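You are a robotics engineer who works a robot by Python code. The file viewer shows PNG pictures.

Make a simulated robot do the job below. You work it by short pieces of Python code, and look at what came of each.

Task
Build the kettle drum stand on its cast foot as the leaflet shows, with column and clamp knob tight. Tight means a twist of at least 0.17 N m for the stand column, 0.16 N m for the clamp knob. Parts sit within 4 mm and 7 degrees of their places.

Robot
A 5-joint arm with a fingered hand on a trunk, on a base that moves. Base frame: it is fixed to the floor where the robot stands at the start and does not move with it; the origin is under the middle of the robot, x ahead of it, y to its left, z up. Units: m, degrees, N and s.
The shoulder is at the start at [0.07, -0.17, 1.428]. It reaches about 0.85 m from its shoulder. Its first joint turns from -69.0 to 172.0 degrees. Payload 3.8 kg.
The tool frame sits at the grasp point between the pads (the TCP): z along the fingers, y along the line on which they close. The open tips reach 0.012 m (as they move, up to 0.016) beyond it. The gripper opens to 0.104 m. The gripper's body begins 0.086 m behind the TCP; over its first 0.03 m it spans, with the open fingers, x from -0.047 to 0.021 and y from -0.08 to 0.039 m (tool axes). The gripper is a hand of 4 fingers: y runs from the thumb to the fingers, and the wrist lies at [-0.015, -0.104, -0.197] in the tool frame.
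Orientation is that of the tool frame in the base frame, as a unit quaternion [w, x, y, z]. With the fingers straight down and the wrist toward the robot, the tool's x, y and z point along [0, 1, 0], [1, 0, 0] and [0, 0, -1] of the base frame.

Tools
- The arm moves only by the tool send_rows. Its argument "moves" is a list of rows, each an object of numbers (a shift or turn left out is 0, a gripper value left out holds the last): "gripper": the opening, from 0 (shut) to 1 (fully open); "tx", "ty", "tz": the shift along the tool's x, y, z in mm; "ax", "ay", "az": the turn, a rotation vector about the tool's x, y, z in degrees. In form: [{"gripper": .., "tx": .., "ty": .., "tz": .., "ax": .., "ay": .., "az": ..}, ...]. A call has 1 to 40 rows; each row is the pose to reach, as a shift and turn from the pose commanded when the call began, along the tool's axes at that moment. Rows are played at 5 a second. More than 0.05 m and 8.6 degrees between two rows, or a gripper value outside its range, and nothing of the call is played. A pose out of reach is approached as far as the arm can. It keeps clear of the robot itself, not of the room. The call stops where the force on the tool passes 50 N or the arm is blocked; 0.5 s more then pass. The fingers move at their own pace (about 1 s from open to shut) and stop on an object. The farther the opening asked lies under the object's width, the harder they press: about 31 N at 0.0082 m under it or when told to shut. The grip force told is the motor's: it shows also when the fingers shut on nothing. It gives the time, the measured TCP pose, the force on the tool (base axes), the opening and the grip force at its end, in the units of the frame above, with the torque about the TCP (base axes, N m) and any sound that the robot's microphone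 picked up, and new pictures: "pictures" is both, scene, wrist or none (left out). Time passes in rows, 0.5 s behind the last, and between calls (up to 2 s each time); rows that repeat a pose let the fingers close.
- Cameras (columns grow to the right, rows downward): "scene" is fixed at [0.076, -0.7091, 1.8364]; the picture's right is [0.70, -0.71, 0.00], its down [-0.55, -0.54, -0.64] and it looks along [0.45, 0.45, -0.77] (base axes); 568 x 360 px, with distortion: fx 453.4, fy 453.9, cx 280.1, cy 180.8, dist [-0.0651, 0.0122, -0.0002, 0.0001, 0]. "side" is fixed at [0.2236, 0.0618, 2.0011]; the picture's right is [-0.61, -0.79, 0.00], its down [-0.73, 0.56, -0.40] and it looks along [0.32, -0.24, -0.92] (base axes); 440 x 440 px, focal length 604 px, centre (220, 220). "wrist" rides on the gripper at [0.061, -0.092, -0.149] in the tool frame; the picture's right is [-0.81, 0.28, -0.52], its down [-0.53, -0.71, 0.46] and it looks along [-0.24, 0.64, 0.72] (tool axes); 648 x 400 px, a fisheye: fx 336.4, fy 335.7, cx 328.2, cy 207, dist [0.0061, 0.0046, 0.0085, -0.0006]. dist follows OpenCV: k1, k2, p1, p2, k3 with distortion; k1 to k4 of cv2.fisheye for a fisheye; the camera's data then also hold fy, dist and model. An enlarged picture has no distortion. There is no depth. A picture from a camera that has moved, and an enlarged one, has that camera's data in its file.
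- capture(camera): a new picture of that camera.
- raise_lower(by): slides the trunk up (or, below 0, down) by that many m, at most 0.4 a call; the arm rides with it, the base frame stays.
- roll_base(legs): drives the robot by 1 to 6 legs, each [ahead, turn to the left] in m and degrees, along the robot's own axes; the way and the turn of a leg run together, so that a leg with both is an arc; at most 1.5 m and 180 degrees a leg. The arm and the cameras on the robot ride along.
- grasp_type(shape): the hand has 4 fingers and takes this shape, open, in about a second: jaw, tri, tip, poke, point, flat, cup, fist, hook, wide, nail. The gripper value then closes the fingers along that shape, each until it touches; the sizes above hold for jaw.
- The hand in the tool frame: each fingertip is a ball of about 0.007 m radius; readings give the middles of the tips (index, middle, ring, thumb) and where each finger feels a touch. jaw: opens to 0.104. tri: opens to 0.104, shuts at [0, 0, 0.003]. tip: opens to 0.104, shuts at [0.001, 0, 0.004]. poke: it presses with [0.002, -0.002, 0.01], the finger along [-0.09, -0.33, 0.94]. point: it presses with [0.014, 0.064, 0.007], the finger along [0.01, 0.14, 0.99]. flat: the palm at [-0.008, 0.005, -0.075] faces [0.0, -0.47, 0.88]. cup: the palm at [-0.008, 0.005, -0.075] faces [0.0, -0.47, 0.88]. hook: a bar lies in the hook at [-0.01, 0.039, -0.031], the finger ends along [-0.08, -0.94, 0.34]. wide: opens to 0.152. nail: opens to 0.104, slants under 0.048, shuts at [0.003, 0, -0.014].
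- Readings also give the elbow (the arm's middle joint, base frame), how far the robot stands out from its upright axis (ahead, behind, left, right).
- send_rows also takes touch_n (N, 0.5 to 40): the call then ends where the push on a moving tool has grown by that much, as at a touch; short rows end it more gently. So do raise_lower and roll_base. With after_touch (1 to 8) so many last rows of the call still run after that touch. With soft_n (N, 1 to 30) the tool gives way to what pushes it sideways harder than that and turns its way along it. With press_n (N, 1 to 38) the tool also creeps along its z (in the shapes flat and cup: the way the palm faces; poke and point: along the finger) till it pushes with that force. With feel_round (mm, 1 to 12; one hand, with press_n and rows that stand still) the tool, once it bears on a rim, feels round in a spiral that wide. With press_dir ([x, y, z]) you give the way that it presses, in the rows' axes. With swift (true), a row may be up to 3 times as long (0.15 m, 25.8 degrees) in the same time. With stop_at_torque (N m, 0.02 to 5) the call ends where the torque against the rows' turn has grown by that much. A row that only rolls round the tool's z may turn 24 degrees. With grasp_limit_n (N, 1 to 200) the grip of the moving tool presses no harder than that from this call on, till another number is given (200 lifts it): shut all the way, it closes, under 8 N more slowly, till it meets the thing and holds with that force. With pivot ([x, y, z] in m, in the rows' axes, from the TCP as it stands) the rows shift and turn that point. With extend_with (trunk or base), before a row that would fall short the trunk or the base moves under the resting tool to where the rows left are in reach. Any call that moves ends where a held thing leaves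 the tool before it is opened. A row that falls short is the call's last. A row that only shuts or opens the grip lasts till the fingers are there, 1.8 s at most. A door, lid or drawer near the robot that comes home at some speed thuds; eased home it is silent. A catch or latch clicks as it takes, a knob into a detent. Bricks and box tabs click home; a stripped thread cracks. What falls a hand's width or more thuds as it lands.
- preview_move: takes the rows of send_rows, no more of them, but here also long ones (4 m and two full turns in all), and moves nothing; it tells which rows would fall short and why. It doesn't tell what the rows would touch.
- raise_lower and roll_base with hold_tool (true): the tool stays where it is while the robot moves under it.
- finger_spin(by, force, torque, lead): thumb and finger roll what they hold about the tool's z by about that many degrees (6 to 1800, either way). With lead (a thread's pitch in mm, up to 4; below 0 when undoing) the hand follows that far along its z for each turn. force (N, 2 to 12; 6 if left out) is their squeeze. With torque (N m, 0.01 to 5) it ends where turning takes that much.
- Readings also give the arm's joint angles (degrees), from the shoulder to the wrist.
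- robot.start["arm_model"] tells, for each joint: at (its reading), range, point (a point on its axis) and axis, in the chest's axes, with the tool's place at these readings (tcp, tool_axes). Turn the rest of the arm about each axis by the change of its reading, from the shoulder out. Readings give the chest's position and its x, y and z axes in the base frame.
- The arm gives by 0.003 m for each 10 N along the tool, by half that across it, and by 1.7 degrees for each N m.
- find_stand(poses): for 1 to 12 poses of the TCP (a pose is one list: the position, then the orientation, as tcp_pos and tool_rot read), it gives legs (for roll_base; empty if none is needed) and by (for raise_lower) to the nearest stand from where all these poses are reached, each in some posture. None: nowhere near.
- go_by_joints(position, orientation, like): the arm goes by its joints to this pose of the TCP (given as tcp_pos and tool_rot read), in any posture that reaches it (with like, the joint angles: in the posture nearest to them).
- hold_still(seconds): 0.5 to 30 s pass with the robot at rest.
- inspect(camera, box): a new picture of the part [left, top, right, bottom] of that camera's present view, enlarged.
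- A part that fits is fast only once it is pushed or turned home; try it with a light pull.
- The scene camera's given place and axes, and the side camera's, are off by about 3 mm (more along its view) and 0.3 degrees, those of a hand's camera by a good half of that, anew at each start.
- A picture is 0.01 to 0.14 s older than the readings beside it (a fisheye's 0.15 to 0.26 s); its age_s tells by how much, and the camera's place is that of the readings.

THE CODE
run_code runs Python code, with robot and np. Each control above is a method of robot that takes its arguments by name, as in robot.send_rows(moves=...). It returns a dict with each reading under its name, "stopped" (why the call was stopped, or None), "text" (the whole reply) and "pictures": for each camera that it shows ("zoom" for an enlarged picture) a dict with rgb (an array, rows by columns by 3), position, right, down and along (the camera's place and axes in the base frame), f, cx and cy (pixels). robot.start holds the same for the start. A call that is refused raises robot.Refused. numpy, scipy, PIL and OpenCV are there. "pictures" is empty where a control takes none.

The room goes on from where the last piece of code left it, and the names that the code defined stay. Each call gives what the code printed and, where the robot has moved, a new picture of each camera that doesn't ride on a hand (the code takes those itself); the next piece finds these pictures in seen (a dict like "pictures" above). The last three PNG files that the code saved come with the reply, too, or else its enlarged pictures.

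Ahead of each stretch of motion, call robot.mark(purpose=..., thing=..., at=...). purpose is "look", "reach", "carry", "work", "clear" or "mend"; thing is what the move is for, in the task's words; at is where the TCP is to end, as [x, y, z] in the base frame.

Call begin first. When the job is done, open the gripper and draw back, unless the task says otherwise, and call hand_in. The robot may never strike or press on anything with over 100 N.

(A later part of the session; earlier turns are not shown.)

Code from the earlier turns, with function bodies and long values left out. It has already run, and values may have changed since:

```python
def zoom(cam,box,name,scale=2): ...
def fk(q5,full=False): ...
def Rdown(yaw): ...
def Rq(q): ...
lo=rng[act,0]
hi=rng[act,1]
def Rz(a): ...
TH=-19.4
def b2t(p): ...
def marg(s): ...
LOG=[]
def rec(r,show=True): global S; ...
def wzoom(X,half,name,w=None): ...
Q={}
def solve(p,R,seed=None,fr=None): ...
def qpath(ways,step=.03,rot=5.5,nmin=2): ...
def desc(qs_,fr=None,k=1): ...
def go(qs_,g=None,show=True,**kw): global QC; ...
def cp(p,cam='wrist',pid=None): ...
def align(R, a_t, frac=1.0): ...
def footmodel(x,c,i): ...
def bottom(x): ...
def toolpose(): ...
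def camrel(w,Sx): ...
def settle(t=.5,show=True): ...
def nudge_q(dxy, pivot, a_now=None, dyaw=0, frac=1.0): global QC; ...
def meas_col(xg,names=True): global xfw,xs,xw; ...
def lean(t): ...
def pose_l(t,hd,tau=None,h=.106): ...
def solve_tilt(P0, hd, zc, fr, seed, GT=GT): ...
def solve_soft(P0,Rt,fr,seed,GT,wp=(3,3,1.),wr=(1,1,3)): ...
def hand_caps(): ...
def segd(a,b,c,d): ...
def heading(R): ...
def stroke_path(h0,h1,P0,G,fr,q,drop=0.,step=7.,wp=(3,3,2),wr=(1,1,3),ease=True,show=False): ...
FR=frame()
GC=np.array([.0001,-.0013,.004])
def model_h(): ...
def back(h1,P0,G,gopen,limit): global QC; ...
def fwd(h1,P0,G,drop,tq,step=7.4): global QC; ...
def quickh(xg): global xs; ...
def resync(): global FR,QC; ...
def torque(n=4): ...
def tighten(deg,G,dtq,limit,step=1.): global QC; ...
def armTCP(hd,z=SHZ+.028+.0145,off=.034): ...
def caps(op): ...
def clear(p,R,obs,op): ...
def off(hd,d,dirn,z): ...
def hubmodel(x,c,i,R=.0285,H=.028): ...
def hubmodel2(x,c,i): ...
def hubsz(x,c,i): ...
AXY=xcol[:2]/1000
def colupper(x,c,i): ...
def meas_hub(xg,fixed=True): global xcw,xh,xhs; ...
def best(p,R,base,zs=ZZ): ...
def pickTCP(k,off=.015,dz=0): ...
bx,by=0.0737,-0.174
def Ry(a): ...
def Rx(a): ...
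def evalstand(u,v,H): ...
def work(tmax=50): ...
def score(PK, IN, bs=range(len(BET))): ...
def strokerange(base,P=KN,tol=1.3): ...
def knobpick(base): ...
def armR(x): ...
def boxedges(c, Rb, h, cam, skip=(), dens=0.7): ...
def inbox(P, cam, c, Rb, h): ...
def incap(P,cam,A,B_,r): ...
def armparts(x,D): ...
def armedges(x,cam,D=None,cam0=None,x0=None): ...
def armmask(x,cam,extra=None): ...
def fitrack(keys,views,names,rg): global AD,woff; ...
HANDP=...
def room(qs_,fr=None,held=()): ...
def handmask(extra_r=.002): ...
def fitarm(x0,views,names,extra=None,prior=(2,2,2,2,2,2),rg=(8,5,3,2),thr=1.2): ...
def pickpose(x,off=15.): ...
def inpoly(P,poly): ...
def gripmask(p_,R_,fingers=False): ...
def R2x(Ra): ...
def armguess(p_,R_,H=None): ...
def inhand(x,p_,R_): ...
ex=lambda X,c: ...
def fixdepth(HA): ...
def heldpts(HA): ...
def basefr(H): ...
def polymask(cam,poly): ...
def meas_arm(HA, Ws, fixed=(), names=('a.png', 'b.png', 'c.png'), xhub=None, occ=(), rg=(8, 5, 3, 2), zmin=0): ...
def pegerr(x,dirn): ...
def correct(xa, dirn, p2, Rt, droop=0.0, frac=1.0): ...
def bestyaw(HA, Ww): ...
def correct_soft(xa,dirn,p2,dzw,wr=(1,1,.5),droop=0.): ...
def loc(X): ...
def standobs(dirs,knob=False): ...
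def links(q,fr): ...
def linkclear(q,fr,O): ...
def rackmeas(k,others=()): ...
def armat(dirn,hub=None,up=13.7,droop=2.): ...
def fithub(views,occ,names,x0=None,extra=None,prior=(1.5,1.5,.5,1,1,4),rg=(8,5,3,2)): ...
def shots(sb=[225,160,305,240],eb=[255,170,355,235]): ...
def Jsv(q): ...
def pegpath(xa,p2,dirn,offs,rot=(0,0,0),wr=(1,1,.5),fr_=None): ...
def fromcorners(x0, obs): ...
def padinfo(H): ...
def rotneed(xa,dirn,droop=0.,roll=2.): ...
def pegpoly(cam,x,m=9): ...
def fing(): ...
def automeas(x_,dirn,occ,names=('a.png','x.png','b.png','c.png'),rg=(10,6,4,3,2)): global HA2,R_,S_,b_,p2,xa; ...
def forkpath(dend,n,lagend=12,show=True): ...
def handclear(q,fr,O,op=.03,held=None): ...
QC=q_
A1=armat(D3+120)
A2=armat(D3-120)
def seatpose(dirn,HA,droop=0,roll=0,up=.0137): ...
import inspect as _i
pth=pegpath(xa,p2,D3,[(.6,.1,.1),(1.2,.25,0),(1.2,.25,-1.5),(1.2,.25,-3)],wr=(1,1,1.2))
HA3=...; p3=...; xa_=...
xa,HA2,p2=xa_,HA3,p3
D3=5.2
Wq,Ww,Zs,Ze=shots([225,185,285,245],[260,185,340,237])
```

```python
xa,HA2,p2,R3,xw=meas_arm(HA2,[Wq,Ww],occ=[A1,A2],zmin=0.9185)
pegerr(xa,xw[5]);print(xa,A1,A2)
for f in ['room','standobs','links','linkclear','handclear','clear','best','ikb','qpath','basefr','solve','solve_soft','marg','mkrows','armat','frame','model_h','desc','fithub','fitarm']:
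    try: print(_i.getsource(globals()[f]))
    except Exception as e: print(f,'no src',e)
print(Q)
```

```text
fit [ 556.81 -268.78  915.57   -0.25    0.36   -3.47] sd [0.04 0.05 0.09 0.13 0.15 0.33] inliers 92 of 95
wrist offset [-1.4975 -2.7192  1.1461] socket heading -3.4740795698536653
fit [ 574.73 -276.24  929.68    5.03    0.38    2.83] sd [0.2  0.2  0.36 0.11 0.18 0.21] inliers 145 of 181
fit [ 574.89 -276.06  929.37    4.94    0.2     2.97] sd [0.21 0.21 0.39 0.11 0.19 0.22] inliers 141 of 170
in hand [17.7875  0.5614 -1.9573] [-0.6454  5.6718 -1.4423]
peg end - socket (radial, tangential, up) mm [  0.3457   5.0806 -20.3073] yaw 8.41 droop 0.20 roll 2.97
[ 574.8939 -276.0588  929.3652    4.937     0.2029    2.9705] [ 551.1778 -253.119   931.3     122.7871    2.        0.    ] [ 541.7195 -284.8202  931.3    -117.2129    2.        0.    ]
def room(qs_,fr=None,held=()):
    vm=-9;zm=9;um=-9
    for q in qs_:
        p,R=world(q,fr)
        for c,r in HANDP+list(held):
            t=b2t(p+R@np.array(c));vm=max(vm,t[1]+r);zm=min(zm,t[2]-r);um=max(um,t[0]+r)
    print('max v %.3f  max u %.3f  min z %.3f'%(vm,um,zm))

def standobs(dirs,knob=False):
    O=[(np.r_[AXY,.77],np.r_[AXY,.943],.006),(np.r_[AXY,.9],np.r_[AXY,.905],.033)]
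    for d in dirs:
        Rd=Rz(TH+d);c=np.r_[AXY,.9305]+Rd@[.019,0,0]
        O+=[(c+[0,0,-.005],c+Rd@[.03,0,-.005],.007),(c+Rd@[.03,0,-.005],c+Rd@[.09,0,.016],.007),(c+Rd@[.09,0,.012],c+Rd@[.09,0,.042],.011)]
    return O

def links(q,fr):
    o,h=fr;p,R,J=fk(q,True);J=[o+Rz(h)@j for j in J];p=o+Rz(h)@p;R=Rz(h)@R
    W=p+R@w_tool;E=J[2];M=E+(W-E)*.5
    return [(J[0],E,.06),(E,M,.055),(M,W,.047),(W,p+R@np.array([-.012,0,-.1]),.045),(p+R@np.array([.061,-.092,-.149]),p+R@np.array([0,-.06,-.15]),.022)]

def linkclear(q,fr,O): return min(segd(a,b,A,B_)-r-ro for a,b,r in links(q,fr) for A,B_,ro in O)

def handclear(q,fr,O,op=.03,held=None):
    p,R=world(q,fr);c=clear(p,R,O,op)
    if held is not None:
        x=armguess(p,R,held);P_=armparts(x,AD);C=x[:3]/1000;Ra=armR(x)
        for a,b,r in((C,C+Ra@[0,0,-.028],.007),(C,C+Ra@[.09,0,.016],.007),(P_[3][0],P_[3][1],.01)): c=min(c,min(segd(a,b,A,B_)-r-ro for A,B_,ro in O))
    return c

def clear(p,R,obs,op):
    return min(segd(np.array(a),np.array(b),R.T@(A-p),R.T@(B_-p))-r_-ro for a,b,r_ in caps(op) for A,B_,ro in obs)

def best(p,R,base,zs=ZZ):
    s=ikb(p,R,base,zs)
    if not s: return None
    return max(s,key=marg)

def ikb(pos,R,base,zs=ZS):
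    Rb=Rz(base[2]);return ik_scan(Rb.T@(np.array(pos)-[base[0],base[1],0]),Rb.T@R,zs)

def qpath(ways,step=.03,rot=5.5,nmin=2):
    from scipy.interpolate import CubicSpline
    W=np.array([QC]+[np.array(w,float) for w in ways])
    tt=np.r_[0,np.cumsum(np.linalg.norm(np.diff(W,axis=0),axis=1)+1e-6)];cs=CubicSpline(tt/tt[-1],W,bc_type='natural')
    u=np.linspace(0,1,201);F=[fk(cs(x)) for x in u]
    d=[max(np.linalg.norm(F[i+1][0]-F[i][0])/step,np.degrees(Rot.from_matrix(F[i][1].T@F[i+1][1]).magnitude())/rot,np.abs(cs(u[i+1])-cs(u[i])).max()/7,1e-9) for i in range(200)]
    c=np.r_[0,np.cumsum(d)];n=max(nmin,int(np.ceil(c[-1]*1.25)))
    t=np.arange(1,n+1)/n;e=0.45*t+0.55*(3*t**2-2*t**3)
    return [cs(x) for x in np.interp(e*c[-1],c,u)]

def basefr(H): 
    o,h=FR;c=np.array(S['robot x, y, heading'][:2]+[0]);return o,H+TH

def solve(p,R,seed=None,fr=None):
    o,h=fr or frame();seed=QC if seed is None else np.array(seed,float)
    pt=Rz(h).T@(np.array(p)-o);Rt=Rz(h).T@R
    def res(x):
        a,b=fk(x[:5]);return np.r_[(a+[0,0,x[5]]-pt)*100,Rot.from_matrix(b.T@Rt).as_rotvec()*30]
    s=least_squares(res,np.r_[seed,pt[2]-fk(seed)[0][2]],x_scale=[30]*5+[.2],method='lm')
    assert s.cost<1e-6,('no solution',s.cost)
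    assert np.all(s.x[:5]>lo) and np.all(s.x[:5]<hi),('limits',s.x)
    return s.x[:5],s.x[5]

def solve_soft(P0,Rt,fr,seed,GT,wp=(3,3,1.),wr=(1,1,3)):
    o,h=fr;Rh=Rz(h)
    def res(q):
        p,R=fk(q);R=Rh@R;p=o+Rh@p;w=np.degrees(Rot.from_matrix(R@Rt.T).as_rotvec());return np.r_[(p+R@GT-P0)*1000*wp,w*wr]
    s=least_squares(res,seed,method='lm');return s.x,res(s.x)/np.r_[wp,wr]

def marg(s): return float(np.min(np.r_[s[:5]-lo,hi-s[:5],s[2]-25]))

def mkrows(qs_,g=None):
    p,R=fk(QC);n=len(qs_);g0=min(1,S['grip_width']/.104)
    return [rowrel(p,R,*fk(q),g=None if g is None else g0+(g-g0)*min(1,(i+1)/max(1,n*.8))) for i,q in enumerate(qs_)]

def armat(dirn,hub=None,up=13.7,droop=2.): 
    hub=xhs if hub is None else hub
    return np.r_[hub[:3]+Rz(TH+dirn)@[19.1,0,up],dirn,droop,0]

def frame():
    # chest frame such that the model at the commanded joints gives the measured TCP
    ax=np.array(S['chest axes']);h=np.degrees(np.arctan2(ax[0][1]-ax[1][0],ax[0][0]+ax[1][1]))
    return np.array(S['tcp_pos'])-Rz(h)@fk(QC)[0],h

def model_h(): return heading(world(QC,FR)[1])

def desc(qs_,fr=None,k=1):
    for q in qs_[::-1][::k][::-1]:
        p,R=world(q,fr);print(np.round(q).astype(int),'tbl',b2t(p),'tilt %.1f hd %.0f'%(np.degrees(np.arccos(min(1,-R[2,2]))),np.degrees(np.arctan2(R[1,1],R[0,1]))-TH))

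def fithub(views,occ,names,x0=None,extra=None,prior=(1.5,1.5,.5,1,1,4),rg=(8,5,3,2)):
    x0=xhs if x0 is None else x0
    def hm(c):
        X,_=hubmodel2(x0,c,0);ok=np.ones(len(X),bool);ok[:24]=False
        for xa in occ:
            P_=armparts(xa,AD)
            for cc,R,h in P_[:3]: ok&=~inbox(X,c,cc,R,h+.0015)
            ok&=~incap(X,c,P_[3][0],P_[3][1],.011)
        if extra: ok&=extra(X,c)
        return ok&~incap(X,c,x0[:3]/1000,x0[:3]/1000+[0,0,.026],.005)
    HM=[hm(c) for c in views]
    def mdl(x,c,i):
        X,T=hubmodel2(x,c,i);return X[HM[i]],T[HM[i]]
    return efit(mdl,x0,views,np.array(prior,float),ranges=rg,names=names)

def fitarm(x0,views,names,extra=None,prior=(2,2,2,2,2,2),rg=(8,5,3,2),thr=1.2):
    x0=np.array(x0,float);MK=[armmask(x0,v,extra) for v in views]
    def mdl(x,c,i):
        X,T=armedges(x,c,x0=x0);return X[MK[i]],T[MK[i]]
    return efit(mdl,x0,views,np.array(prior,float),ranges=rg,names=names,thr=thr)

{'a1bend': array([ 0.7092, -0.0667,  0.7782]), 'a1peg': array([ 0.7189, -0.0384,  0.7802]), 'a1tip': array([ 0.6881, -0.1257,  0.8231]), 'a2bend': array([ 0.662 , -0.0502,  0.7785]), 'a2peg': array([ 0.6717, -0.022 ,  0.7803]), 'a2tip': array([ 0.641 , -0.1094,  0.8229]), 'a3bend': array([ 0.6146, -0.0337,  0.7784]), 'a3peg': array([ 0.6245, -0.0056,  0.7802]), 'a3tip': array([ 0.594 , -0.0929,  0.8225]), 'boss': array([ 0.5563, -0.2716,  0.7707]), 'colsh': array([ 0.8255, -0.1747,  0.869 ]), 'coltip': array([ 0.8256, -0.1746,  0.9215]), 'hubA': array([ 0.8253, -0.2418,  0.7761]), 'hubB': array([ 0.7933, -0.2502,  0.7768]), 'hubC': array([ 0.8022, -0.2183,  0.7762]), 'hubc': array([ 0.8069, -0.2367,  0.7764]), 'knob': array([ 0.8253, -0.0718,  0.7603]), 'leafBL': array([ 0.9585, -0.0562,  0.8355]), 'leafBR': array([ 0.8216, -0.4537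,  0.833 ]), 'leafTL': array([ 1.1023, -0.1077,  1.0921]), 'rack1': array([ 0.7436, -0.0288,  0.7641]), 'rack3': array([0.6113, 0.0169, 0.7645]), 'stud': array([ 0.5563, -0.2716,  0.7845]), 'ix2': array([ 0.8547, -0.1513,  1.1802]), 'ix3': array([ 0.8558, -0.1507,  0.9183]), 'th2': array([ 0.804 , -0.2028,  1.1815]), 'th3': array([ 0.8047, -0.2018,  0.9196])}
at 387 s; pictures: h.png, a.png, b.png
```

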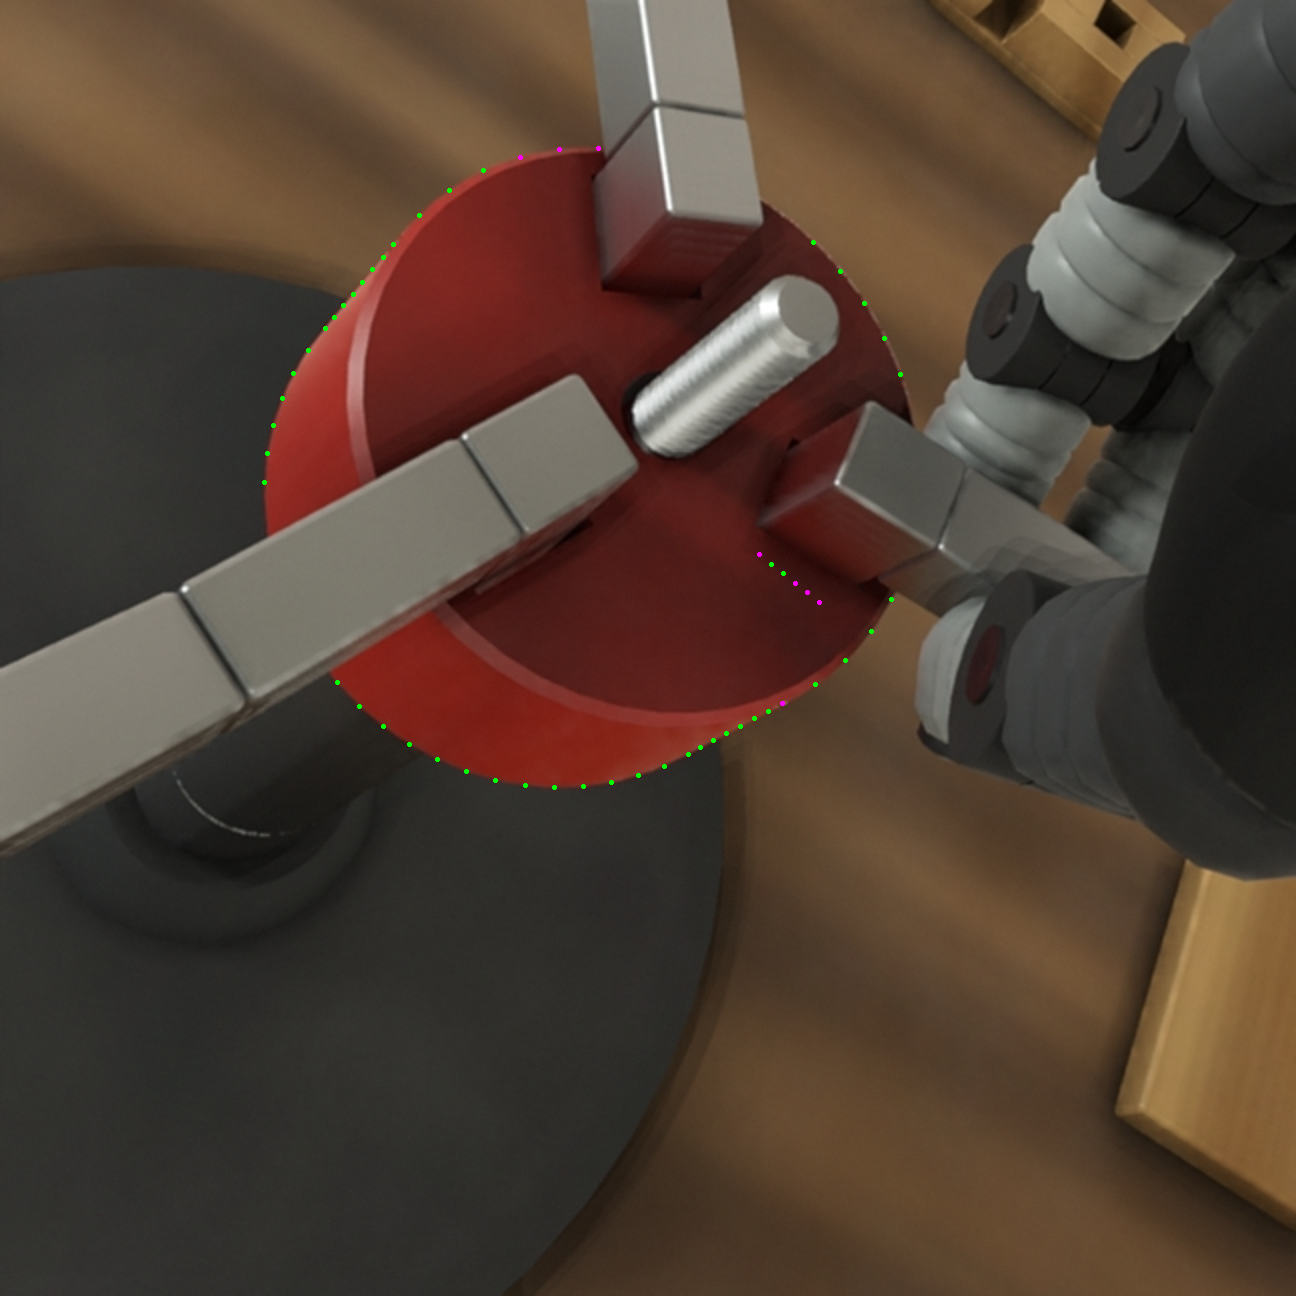

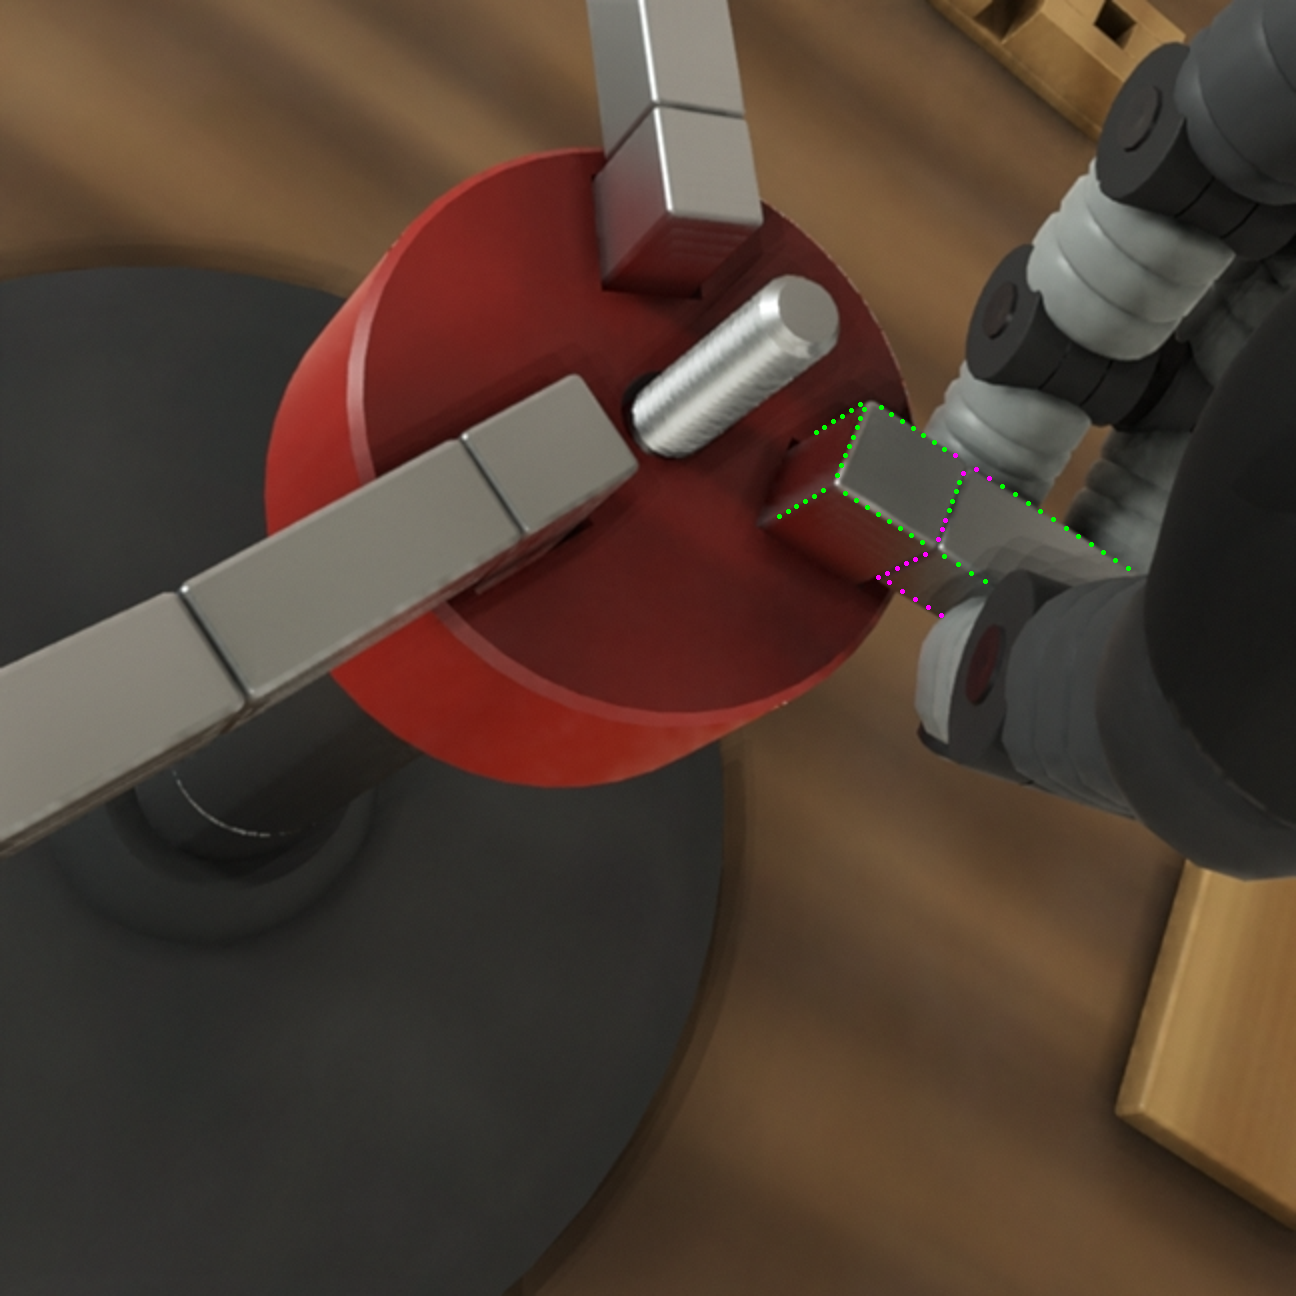

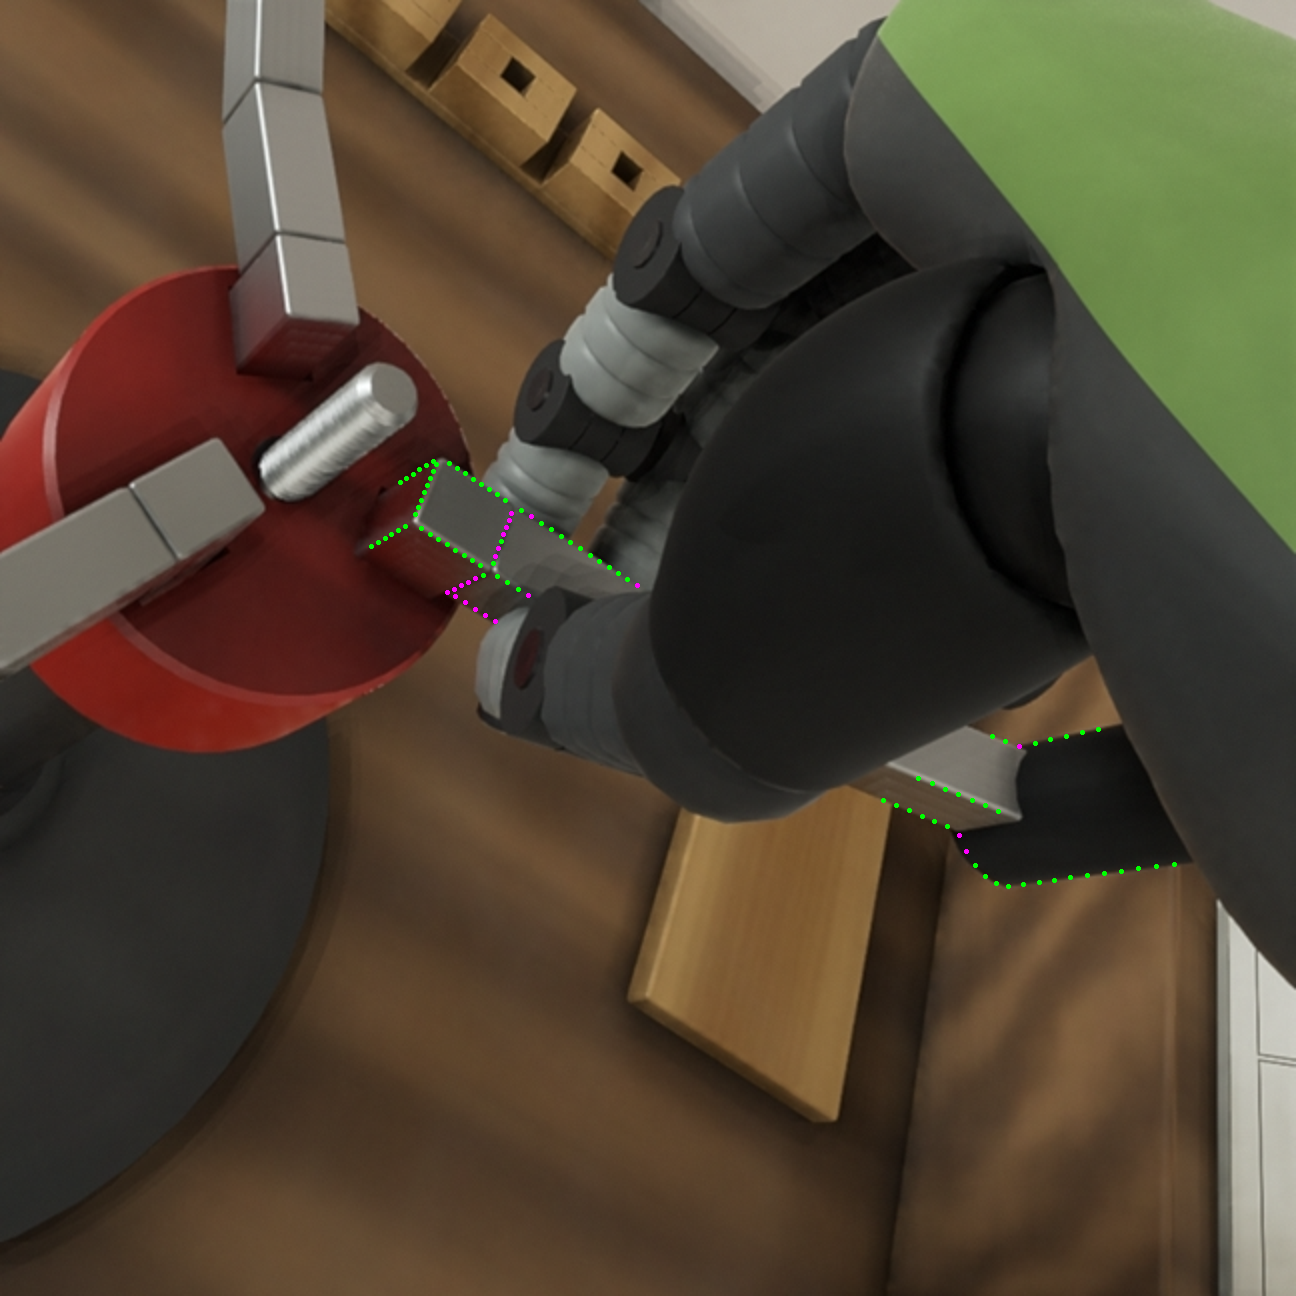

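```python
for i,r in enumerate(LOG):
    if r.get('time',0)<200 and 'tcp_pos' in r:
        ex=[l for l in r['text'].split('\n') if not any(l.startswith(k) for k in ['time','tcp','tool','contact','wrist','grip','shape','fingertips','touch','joint','elbow','trunk','robot x','stands','chest','mean'])]
        print(i,r['time'],r['tcp_pos'],'hd',round(heading(Rq(r['tool_rot']))),'w',r['grip_width'],'Tz',r['wrist_torque'][2],r.get('shape'),ex)
print(HANDP)
```

```text
0 9.0 [0.4992, -0.2358, 0.9844] hd 59 w 0.1037 Tz 0.0 jaw []
1 9.9 [0.4994, -0.2359, 0.9845] hd 59 w 0.098 Tz 0.01 tip []
2 14.0 [0.83, -0.1769, 1.1841] hd 65 w 0.0566 Tz -0.04 tip []
3 17.4 [0.8309, -0.1755, 0.922] hd 65 w 0.0566 Tz 0.01 tip []
4 18.9 [0.825, -0.1761, 0.915] hd 65 w 0.0454 Tz 0.0 tip ["out of reach, approached as far as the arm can: row 3 (row 3: the arm can't take that pose from this posture; short by 0.006 m and 0.0 degrees)"]
5 19.6 [0.8269, -0.1763, 0.9179] hd 65 w 0.0454 Tz -0.02 tip []
6 23.5 [0.8275, -0.1764, 0.8635] hd 65 w 0.0454 Tz -0.02 tip []
7 25.2 [0.8265, -0.1762, 0.8615] hd 65 w 0.0178 Tz 0.0 tip []
8 28.8 [0.8283, -0.1773, 1.1372] hd 65 w 0.0176 Tz 0.01 tip []
9 32.4 [0.5593, -0.2726, 0.9183] hd 70 w 0.0176 Tz -0.01 tip []
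10 33.0 [0.5594, -0.2728, 0.9181] hd 70 w 0.0176 Tz -0.02 tip []
11 34.1 [0.5606, -0.2737, 0.9179] hd 70 w 0.0176 Tz 0.02 tip []
12 35.0 [0.5615, -0.2734, 0.9006] hd 70 w 0.0176 Tz -0.02 tip []
13 35.5 [0.5617, -0.2739, 0.9001] hd 70 w 0.0176 Tz 0.02 tip []
14 35.9 [0.5614, -0.2732, 0.8981] hd 70 w 0.0176 Tz -0.01 tip []
15 37.4 [0.5599, -0.2733, 0.8886] hd 70 w 0.0172 Tz 0.0 tip ['stopped: the force on the tool changed by as much as was asked; the commanded pose is now the measured one']
16 37.9 [0.5609, -0.2737, 0.8898] hd 70 w 0.0172 Tz 0.0 tip []
17 89.0 [0.559, -0.2749, 0.8922] hd 83 w 0.0403 Tz -0.02 tip ['fingers rolled: 159.0', 'strokes: 7', 'stopped: it turns too hard, or the strokes slip, at about 0.00 N m']
18 89.5 [0.5592, -0.2749, 0.8923] hd 83 w 0.0403 Tz 0.0 tip []
19 90.0 [0.5592, -0.2748, 0.8923] hd 83 w 0.0403 Tz 0.0 tip []
20 90.9 [0.5591, -0.2749, 0.8922] hd 83 w 0.0952 Tz -0.03 tri []
21 95.0 [0.5171, -0.2869, 0.8789] hd 131 w 0.0541 Tz -0.03 tri []
22 95.5 [0.5171, -0.2871, 0.8789] hd 131 w 0.0541 Tz -0.02 tri []
23 97.2 [0.517, -0.2871, 0.8789] hd 131 w 0.0175 Tz -0.03 tri []
24 97.8 [0.517, -0.2871, 0.8789] hd 131 w 0.0152 Tz -0.03 tri []
25 100.9 [0.5577, -0.273, 0.8901] hd 80 w 0.0152 Tz 0.0 tri []
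26 101.4 [0.5574, -0.273, 0.8901] hd 80 w 0.0152 Tz -0.01 tri []
27 101.9 [0.5565, -0.2709, 0.8907] hd 80 w 0.0152 Tz 0.03 tri []
28 102.7 [0.5568, -0.2688, 0.8855] hd 80 w 0.0152 Tz 0.01 tri []
29 103.2 [0.5568, -0.2688, 0.8855] hd 80 w 0.0152 Tz -0.04 tri []
30 107.1 [0.5582, -0.2736, 0.8857] hd -25 w 0.0146 Tz 0.02 tri []
31 107.6 [0.5582, -0.2738, 0.8857] hd -25 w 0.0143 Tz -0.01 tri []
32 114.7 [0.5563, -0.2713, 0.8857] hd 84 w 0.0179 Tz 0.01 tri []
33 115.2 [0.5563, -0.2714, 0.8855] hd 84 w 0.0186 Tz -0.01 tri []
34 118.9 [0.5562, -0.2734, 0.8842] hd -25 w 0.0175 Tz 0.03 tri []
35 125.8 [0.5562, -0.2716, 0.8857] hd 83 w 0.0184 Tz -0.01 tri []
36 129.5 [0.5574, -0.2722, 0.8867] hd -25 w 0.0184 Tz 0.01 tri []
37 136.2 [0.5552, -0.2699, 0.8865] hd 84 w 0.0183 Tz 0.04 tri []
38 140.0 [0.5578, -0.2729, 0.8849] hd -25 w 0.0173 Tz 0.02 tri []
39 146.2 [0.5563, -0.2716, 0.8859] hd 84 w 0.0188 Tz -0.05 tri []
40 150.0 [0.556, -0.273, 0.8854] hd -25 w 0.0187 Tz 0.06 tri []
41 156.2 [0.5563, -0.2697, 0.8859] hd 84 w 0.0211 Tz 0.05 tri []
42 160.1 [0.5578, -0.2738, 0.8852] hd -25 w 0.0181 Tz 0.05 tri []
43 166.4 [0.5562, -0.2701, 0.8859] hd 84 w 0.0222 Tz -0.02 tri []
44 170.2 [0.5587, -0.2739, 0.8848] hd -26 w 0.0196 Tz 0.04 tri []
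45 176.6 [0.5559, -0.2716, 0.8863] hd 84 w 0.0171 Tz -0.03 tri []
46 180.3 [0.5574, -0.2718, 0.8849] hd -25 w 0.0168 Tz 0.01 tri []
47 187.6 [0.5571, -0.2704, 0.8836] hd 83 w 0.0206 Tz 0.0 tri []
48 191.4 [0.5579, -0.2733, 0.8853] hd -25 w 0.0186 Tz 0.03 tri []
49 197.5 [0.5564, -0.2686, 0.8842] hd 84 w 0.0208 Tz 0.0 tri []
[([0.061, -0.092, -0.149], 0.028), ([-0.015, -0.104, -0.197], 0.05), ([-0.012, 0, -0.1], 0.045), ([0, 0.03, -0.07], 0.03), ([0, -0.03, -0.05], 0.02), ([0, 0.02, 0], 0.012), ([0, -0.02, 0], 0.012)]
at 387 s; pictures: none, as the robot has not moved
```

```python
O3=standobs([5,125,-115])
PK=Q['knob']+[0,0,-.003]
print(b2t(PK),lo,hi,bx,by)
for H in (55,59.3,62,66.2,70,75):
    for hd in range(-20,121,10):
        try: s=best(PK-Rdown(TH+hd)@np.array([GC[0],GC[1],0]),Rdown(TH+hd),(bx,by,H+TH))
        except Exception as e: s=None
        if s is None: continue
        fr=(np.array([bx,by,0]),H+TH);q=s[:5]
        o=PK-Rz(H+TH)@fk(q)[0];fr=(o,H+TH)
        L=links(q,fr);vm=max(max(b2t(a)[1],b2t(b)[1])+r for a,b,r in L);zm=min(min(a[2],b[2])-r for a,b,r in L[:3])
        print(H,hd,np.round(s,2),'marg %.0f'%marg(s),'clear %.3f'%linkclear(q,fr,O3),'vmax %.3f zmin %.3f'%(vm,zm),'elbow',b2t(L[0][1]).round(3))
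```

```text
[ 0.3018 -0.1066  0.7573] [ -66.  -23.    2. -115. -172.] [170. 147. 144. 115. 172.] 0.0737 -0.174
55 30 [ 43.56  14.9   27.93 -36.85  18.07   1.28] marg 3 clear -0.000 vmax -0.072 zmin 0.907 elbow [ 0.018 -0.34   1.066]
59.3 20 [ 35.46  22.47  68.05 -72.86  31.18   1.15] marg 42 clear -0.046 vmax -0.059 zmin 0.849 elbow [ 0.024 -0.368  0.909]
59.3 60 [-52.36 145.49  74.76  16.02 144.94   0.97] marg 2 clear 0.049 vmax -0.068 zmin 0.906 elbow [ 0.095 -0.372  1.113]
62 20 [ 31.99  23.75  58.6  -61.09  34.62   1.22] marg 34 clear -0.043 vmax -0.059 zmin 0.907 elbow [ 0.018 -0.367  0.969]
62 50 [-63.52 143.87  76.03   1.76 154.13   1.06] marg 2 clear 0.079 vmax -0.069 zmin 0.908 elbow [ 0.106 -0.337  1.159]
62 60 [-54.47 140.89  75.97  12.16 142.5    1.  ] marg 6 clear 0.053 vmax -0.068 zmin 0.908 elbow [ 0.106 -0.367  1.129]
62 70 [-47.54 139.82  72.08  25.42 133.66   0.93] marg 7 clear 0.030 vmax -0.066 zmin 0.874 elbow [ 0.101 -0.388  1.087]
66.2 10 [ 30.3   30.2   71.   -77.53  46.24   1.15] marg 37 clear -0.049 vmax -0.041 zmin 0.854 elbow [ 0.035 -0.367  0.914]
66.2 20 [ 30.75  25.76  44.36 -47.24  38.4    1.28] marg 19 clear -0.021 vmax -0.059 zmin 0.907 elbow [ 0.017 -0.351  1.037]
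66.2 50 [-64.71 137.28  76.64  -0.93 151.24   1.09] marg 1 clear 0.082 vmax -0.069 zmin 0.908 elbow [ 0.116 -0.333  1.168]
66.2 60 [-56.73 133.84  76.77   8.09 138.92   1.04] marg 9 clear 0.058 vmax -0.068 zmin 0.908 elbow [ 0.119 -0.362  1.144]
66.2 70 [-50.98 132.07  74.2   18.91 129.08   1.  ] marg 15 clear 0.038 vmax -0.066 zmin 0.908 elbow [ 0.119 -0.381  1.116]
66.2 80 [-46.3  131.96  69.22  31.94 121.41   0.94] marg 15 clear 0.020 vmax -0.064 zmin 0.884 elbow [ 0.115 -0.391  1.079]
70 0 [ 30.32  35.47  75.48 -88.5   56.37   1.11] marg 26 clear -0.029 vmax -0.024 zmin 0.830 elbow [ 0.05  -0.357  0.89 ]
70 10 [ 25.6   31.49  59.97 -64.18  51.55   1.23] marg 35 clear -0.043 vmax -0.041 zmin 0.907 elbow [ 0.027 -0.363  0.984]
70 20 [ 32.28  27.58  30.42 -36.11  40.61   1.32] marg 5 clear 0.015 vmax -0.059 zmin 0.907 elbow [ 0.02  -0.324  1.086]
70 50 [-65.29 131.21  76.89  -2.73 148.53   1.11] marg 1 clear 0.083 vmax -0.069 zmin 0.908 elbow [ 0.123 -0.33   1.174]
70 60 [-58.03 127.49  76.82   5.64 135.75   1.07] marg 8 clear 0.061 vmax -0.068 zmin 0.908 elbow [ 0.128 -0.358  1.153]
70 70 [-52.99 125.42  74.5   15.52 125.42   1.03] marg 13 clear 0.043 vmax -0.066 zmin 0.908 elbow [ 0.129 -0.376  1.13 ]
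70 80 [-49.23 124.8   70.52  26.81 117.     1.  ] marg 17 clear 0.029 vmax -0.064 zmin 0.908 elbow [ 0.128 -0.385  1.104]
70 90 [-46.01 125.67  64.69  40.02 110.37   0.95] marg 20 clear 0.015 vmax -0.062 zmin 0.894 elbow [ 0.125 -0.387  1.07 ]
75 -10 [ 25.94  38.96  70.08 -87.65  70.02   1.15] marg 27 clear -0.057 vmax -0.009 zmin 0.869 elbow [ 0.05  -0.347  0.929]
75 0 [ 22.47  36.07  60.45 -69.72  64.75   1.23] marg 35 clear -0.045 vmax -0.024 zmin 0.907 elbow [ 0.034 -0.353  0.99 ]
75 10 [ 23.74  33.18  45.57 -50.64  56.4    1.3 ] marg 21 clear -0.010 vmax -0.041 zmin 0.907 elbow [ 0.023 -0.34   1.05 ]
75 50 [-65.51 123.08  76.73  -4.37 144.78   1.13] marg 0 clear 0.085 vmax -0.069 zmin 0.908 elbow [ 0.129 -0.329  1.178]
75 60 [-58.98 119.13  76.15   3.61 131.61   1.1 ] marg 7 clear 0.064 vmax -0.068 zmin 0.908 elbow [ 0.135 -0.355  1.16 ]
75 70 [-54.62 116.89  73.7   12.96 120.93   1.08] marg 11 clear 0.048 vmax -0.066 zmin 0.908 elbow [ 0.137 -0.371  1.141]
75 80 [-51.63 116.08  69.98  23.4  112.13   1.05] marg 14 clear 0.037 vmax -0.064 zmin 0.908 elbow [ 0.138 -0.378  1.121]
75 90 [-49.43 116.53  65.15  34.9  104.81   1.02] marg 17 clear 0.028 vmax -0.062 zmin 0.908 elbow [ 0.137 -0.379  1.098]
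75 100 [-47.56 118.21  58.96  47.83  98.83   0.98] marg 18 clear 0.018 vmax -0.059 zmin 0.908 elbow [ 0.133 -0.374  1.068]
75 110 [-45.14 121.79  49.36  64.62  94.93   0.91] marg 21 clear 0.004 vmax -0.057 zmin 0.851 elbow [ 0.126 -0.362  1.016]
at 387 s; pictures: none, as the robot has not moved
```

```python
resync();print(FR,GC)
HK=60
qk,dz=solve(PK-Rdown(TH+HK)@np.array([GC[0],GC[1],0]),Rdown(TH+HK),seed=[-56.7,133.8,76.8,8.1,138.9],fr=FR);print(qk,dz)
for up in(.02,.03,.04,.055):
    fr=(FR[0]+[0,0,up],FR[1]);pth=qpath([qk])
    print(up,len(pth),np.round([handclear(q,fr,O3,.03+.03*min(1,i/8)) for i,q in enumerate([QC]+pth)][:10],3),round(min(linkclear(q,fr,O3) for q in pth),3));room(pth,fr)
desc(pth,fr,2)
# screwing strokes
from itertools import product
PA=np.r_[AXY,.945]
for H in (55,57,59.3,62,66.2):
    res=[]
    for cz in np.arange(1.38,1.47,.005):
        fr=(np.array([bx,by,cz])+ (FR[0]-np.array(S['chest position'])),H+TH)
        s=best(PA,Rdown(TH+40),(bx,by,H+TH))
        if s is None: continue
        q=s[:5];E={}
        for rng in (range(40,111,5),range(40,-51,-5)):
            q=s[:5]
            for h in rng:
                q,e=solve_soft(PA,Rdown(TH+h),fr,q,GC,wp=(3,3,2),wr=(1,1,3));ok=np.all(q>lo+1) and np.all(q<hi-1)
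                E[h]=np.hypot(e[3],e[4]) if ok else 99
        hs=sorted(E);bestr=(0,0,0)
        for thr in(2.5,):
            run=[];
            for h in hs:
                if E[h]<=thr: 
                    run.append(h)
                    if run[-1]-run[0]>bestr[0]: bestr=(run[-1]-run[0],run[0],run[-1])
                else: run=[]
        res.append((bestr,round(cz,3),E))
    b=max(res,key=lambda r:r[0][0]);print(H,b[0],b[1],{h:round(v,1) for h,v in sorted(b[2].items()) if h%10==0})
```

```text
(array([ 0.0745, -0.1743,  1.4309]), np.float64(46.75852856043911)) [ 0.0001 -0.0013  0.004 ]
[-56.7179 133.925   76.9619   7.9082 138.9817] -0.3911077864934305
0.02 18 [ 0.014  0.017  0.015  0.015  0.006 -0.001  0.013  0.037  0.064  0.092] 0.043
max v -0.050  max u 0.361  min z 0.941
0.03 18 [0.021 0.024 0.022 0.022 0.009 0.008 0.023 0.046 0.072 0.1  ] 0.052
max v -0.050  max u 0.361  min z 0.951
0.04 18 [0.029 0.031 0.03  0.024 0.015 0.018 0.033 0.055 0.08  0.107] 0.061
max v -0.050  max u 0.361  min z 0.961
0.055 18 [0.039 0.039 0.033 0.03  0.027 0.032 0.047 0.068 0.093 0.12 ] 0.074
max v -0.050  max u 0.361  min z 0.976
[-56  80  94   8  57] tbl [ 0.1729 -0.3736  0.9948] tilt 4.4 hd 91
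[-56  86  92   8  67] tbl [ 0.2018 -0.3579  1.0131] tilt 3.4 hd 88
[-56  94  90   8  79] tbl [ 0.2342 -0.332   1.0389] tilt 3.8 hd 83
[-56 103  87   8  92] tbl [ 0.2643 -0.2956  1.0707] tilt 4.5 hd 78
[-56 111  84   8 105] tbl [ 0.2868 -0.2526  1.1044] tilt 4.5 hd 73
[-56 119  82   8 116] tbl [ 0.3001 -0.2076  1.1368] tilt 3.8 hd 68
[-57 125  80   8 126] tbl [ 0.3054 -0.1651  1.1655] tilt 2.5 hd 64
[-57 130  78   8 134] tbl [ 0.3051 -0.1298  1.1882] tilt 1.1 hd 62
[-57 134  77   8 139] tbl [ 0.3026 -0.1055  1.2034] tilt 0.0 hd 60
55 (35, 60, 95) 1.385 {-50: 99, -40: 99, -30: np.float64(5.7), -20: np.float64(4.3), -10: np.float64(2.5), 0: np.float64(0.4), 10: np.float64(2.0), 20: np.float64(4.3), 30: np.float64(5.9), 40: np.float64(5.9), 50: np.float64(4.2), 60: np.float64(1.9), 70: np.float64(0.3), 80: np.float64(1.4), 90: np.float64(0.1), 100: np.float64(2.8), 110: np.float64(5.5)}
57 (35, 55, 90) 1.4 {-50: 99, -40: np.float64(5.4), -30: np.float64(4.8), -20: np.float64(3.8), -10: np.float64(2.3), 0: np.float64(0.5), 10: np.float64(1.4), 20: np.float64(3.1), 30: np.float64(4.2), 40: np.float64(4.1), 50: np.float64(3.0), 60: np.float64(1.4), 70: np.float64(0.1), 80: np.float64(0.1), 90: np.float64(1.8), 100: np.float64(5.1), 110: np.float64(8.1)}
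59.3 (100, -10, 90) 1.415 {-50: 99, -40: np.float64(4.1), -30: np.float64(3.8), -20: np.float64(3.1), -10: np.float64(2.0), 0: np.float64(0.7), 10: np.float64(0.6), 20: np.float64(1.8), 30: np.float64(2.4), 40: np.float64(2.2), 50: np.float64(1.2), 60: np.float64(0.1), 70: np.float64(0.6), 80: np.float64(0.1), 90: np.float64(2.3), 100: np.float64(6.0), 110: np.float64(10.0)}
62 (110, -20, 90) 1.43 {-50: 99, -40: np.float64(2.6), -30: np.float64(2.7), -20: np.float64(2.4), -10: np.float64(1.7), 0: np.float64(1.0), 10: np.float64(0.2), 20: np.float64(0.4), 30: np.float64(0.4), 40: np.float64(0.0), 50: np.float64(0.9), 60: np.float64(1.8), 70: np.float64(2.2), 80: np.float64(1.3), 90: np.float64(1.5), 100: np.float64(5.6), 110: np.float64(10.1)}
Traceback (most recent call last):
  File "code162", line 32, in <module>
    b=max(res,key=lambda r:r[0][0]);print(H,b[0],b[1],{h:round(v,1) for h,v in sorted(b[2].items()) if h%10==0})
ValueError: max() iterable argument is empty
at 387 s; pictures: none, as the robot has not moved
```

```python
def strokeerr(H,cz,PA=PA,rng=(-45,100),seed=(-20,50,100,-20,40)):
    fr=(np.array([FR[0][0],FR[0][1],cz]),H+TH);E={};QQ={}
    s=best(PA,Rdown(TH+80),(bx,by,H+TH));q0=s[:5]
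    for r_ in (range(80,rng[1]+1,5),range(80,rng[0]-1,-5)):
        q=q0
        for h in r_:
            q,e=solve_soft(PA,Rdown(TH+h),fr,q,GC,wp=(3,3,2),wr=(1,1,3));ok=np.all(q>lo+1) and np.all(q<hi-1)
            E[h]=e if ok else e*np.nan;QQ[h]=q
    return E,QQ
for H in (60,61,62,63,64,66.2):
    res=[]
    for cz in np.arange(1.40,1.47,.003):
        E,QQ=strokeerr(H,cz);res.append((np.nanmax([np.hypot(E[h][3],E[h][4]) for h in range(-25,86,5)]),cz,E,QQ))
    b=min(res,key=lambda r:r[0]);print(H,'max %.2f cz %.3f'%b[:2],' '.join('%d:%.1f'%(h,np.hypot(v[3],v[4])) for h,v in sorted(b[2].items()) if h%10==0))
    if H in(61,62):
        for h in sorted(b[3]):
            if h%20==0: print('   ',h,b[3][h].round(0),b[2][h].round(1))
```

```text
60 max 3.30 cz 1.418 -40:3.7 -30:3.6 -20:2.9 -10:2.0 0:0.8 10:0.4 20:1.4 30:1.8 40:1.4 50:0.4 60:0.8 70:1.6 80:1.2 90:1.2 100:4.9
61 max 2.96 cz 1.424 -40:3.2 -30:3.1 -20:2.7 -10:1.9 0:0.9 10:0.1 20:0.8 30:1.1 40:0.6 50:0.3 60:1.3 70:2.0 80:1.4 90:1.2 100:5.1
    -40 [ -16.   33.  117. -110.  108.] [ 0.  -0.   0.   2.6  1.8 -0. ]
    -20 [-23.  38. 121. -97.  97.] [ 0.  -0.   0.   1.9  1.9  0. ]
    0 [-31.  43. 123. -82.  88.] [ 0.  -0.   0.   0.4  0.8  0. ]
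    20 [-40.  52. 123. -64.  82.] [-0.  -0.  -0.  -0.  -0.8 -0. ]
    40 [-48.  65. 120. -44.  81.] [-0.  -0.   0.   0.3 -0.5  0. ]
    60 [-54.  76. 116. -27.  77.] [ 0.   0.  -0.1 -1.1  0.7 -0. ]
    80 [-57.  83. 110.  -8.  67.] [ 0.   0.1 -0.2 -1.1  0.9  0. ]
    100 [-58.  84. 105.   5.  49.] [-0.2 -0.3  1.   1.5 -4.9 -0.3]
62 max 2.65 cz 1.430 -40:2.6 -30:2.8 -20:2.5 -10:1.8 0:1.1 10:0.3 20:0.3 30:0.4 40:0.1 50:1.0 60:1.9 70:2.3 80:1.5 90:1.3 100:5.3
    -40 [ -17.   34.  116. -109.  109.] [ 0.  -0.   0.   2.2  1.5 -0. ]
    -20 [-25.  38. 120. -96.  98.] [ 0.  -0.   0.   1.7  1.8  0. ]
    0 [-32.  44. 122. -80.  90.] [ 0.  -0.   0.   0.4  1.   0. ]
    20 [-41.  53. 122. -63.  84.] [-0.  -0.  -0.   0.  -0.3 -0. ]
    40 [-49.  64. 119. -44.  82.] [ 0.   0.  -0.  -0.1  0.1 -0. ]
    60 [-54.  75. 115. -27.  76.] [ 0.   0.1 -0.1 -1.6  1.1 -0. ]
    80 [-57.  81. 109.  -8.  67.] [ 0.   0.1 -0.2 -1.1  1.   0. ]
    100 [-58.  82. 104.   6.  48.] [-0.1 -0.2  1.   1.7 -5.1 -0.3]
63 max 2.58 cz 1.439 -40:2.3 -30:2.6 -20:2.5 -10:2.0 0:1.4 10:0.8 20:0.4 30:0.3 40:0.7 50:1.2 60:1.7 70:1.5 80:0.1 90:3.0 100:7.3
64 max 2.32 cz 1.445 -40:1.9 -30:2.3 -20:2.3 -10:2.0 0:1.6 10:1.2 20:0.9 30:1.0 40:1.3 50:1.8 60:2.2 70:1.9 80:0.2 90:3.0 100:7.5
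66.2 max 2.91 cz 1.460 -40:1.0 -30:1.7 -20:2.1 -10:2.2 0:2.2 10:2.1 20:2.1 30:2.3 40:2.6 50:2.9 60:2.8 70:1.9 80:0.2 90:3.9 100:8.6
at 387 s; pictures: none, as the robot has not moved
```

```python
robot.mark(purpose='clear',thing='third arm',at=[0.593,-0.2815,0.984])
rec(robot.send_rows(moves=[{'gripper':.28}]),False);print(S['grip_width'],S['contact_force'],S['stopped'])
rec(robot.raise_lower(by=.052),False);print(S['tcp_pos'],S['contact_force'],S['stopped']);resync()
robot.mark(purpose='reach',thing='clamp knob',at=[float(v) for v in PK.round(4)])
qk,dz=solve(PK-Rdown(TH+HK)@np.array([GC[0],GC[1],0]),Rdown(TH+HK),seed=qk,fr=FR)
pth=qpath([qk]);print(min(handclear(q,FR,O3,.05) for q in pth))
go(pth,g=.56,show=False);print(S['tcp_pos'],S['stopped'],S['grip_width'])
rec(robot.raise_lower(by=-.39),False);print(S['tcp_pos'],S['stopped']);settle();resync()
Wk=cp(wzoom(Q['knob']+[0,0,-.008],70,'a.png'))
Zs=cp(zoom('side',[205,170,325,290],'b.png'),'side');Ze=cp(zoom('scene',[235,165,345,240],'c.png'),'scene')
```

```text
0.0307 [-0.1, 0.1, -0.2] None
[0.5921, -0.2805, 0.9808] [-0.1, -0.5, 0.5] None
0.02553705991157414
[0.8258, -0.0719, 1.1995] None 0.0564
[0.8272, -0.0709, 0.8094] None
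time: 398.8
tcp_pos: [0.827, -0.0705, 0.8101]
tool_rot: [0.001, 0.417, 0.909, 0.001]
contact_force: [0.1, 0.0, -0.1]
mean force: [-0.05, 0.02, 0.06]
wrist_torque: [0.0, -0.03, 0.0]
grip_width: 0.0564
gripper_force: 0.0
shape: tri
fingertips: [[0.0085, 0.0361, 0.0037], [-0.0084, 0.0362, 0.0042], [-0.0251, -0.0068, -0.0563], [0.0002, -0.0368, 0.0026]]
joint angles: [-56.5, 133.6, 0.0, 77.0, 0.0, 8.0, 138.5]
elbow: [0.5672, -0.2509, 1.1975]
trunk travel left (down, up): [-0.545, 0.395]
robot x, y, heading: [0.0751, -0.1731, 46.8]
stands out: [0.657, 0.272, 0.309, 0.539]
chest position: [0.0734, -0.1734, 1.0914]
chest axes: [[0.6851, 0.7284, 0.0], [-0.7284, 0.6851, 0.0004], [0.0003, -0.0003, 1.0]]
at 399 s; pictures: scene, side, a.png, b.png, c.png
```

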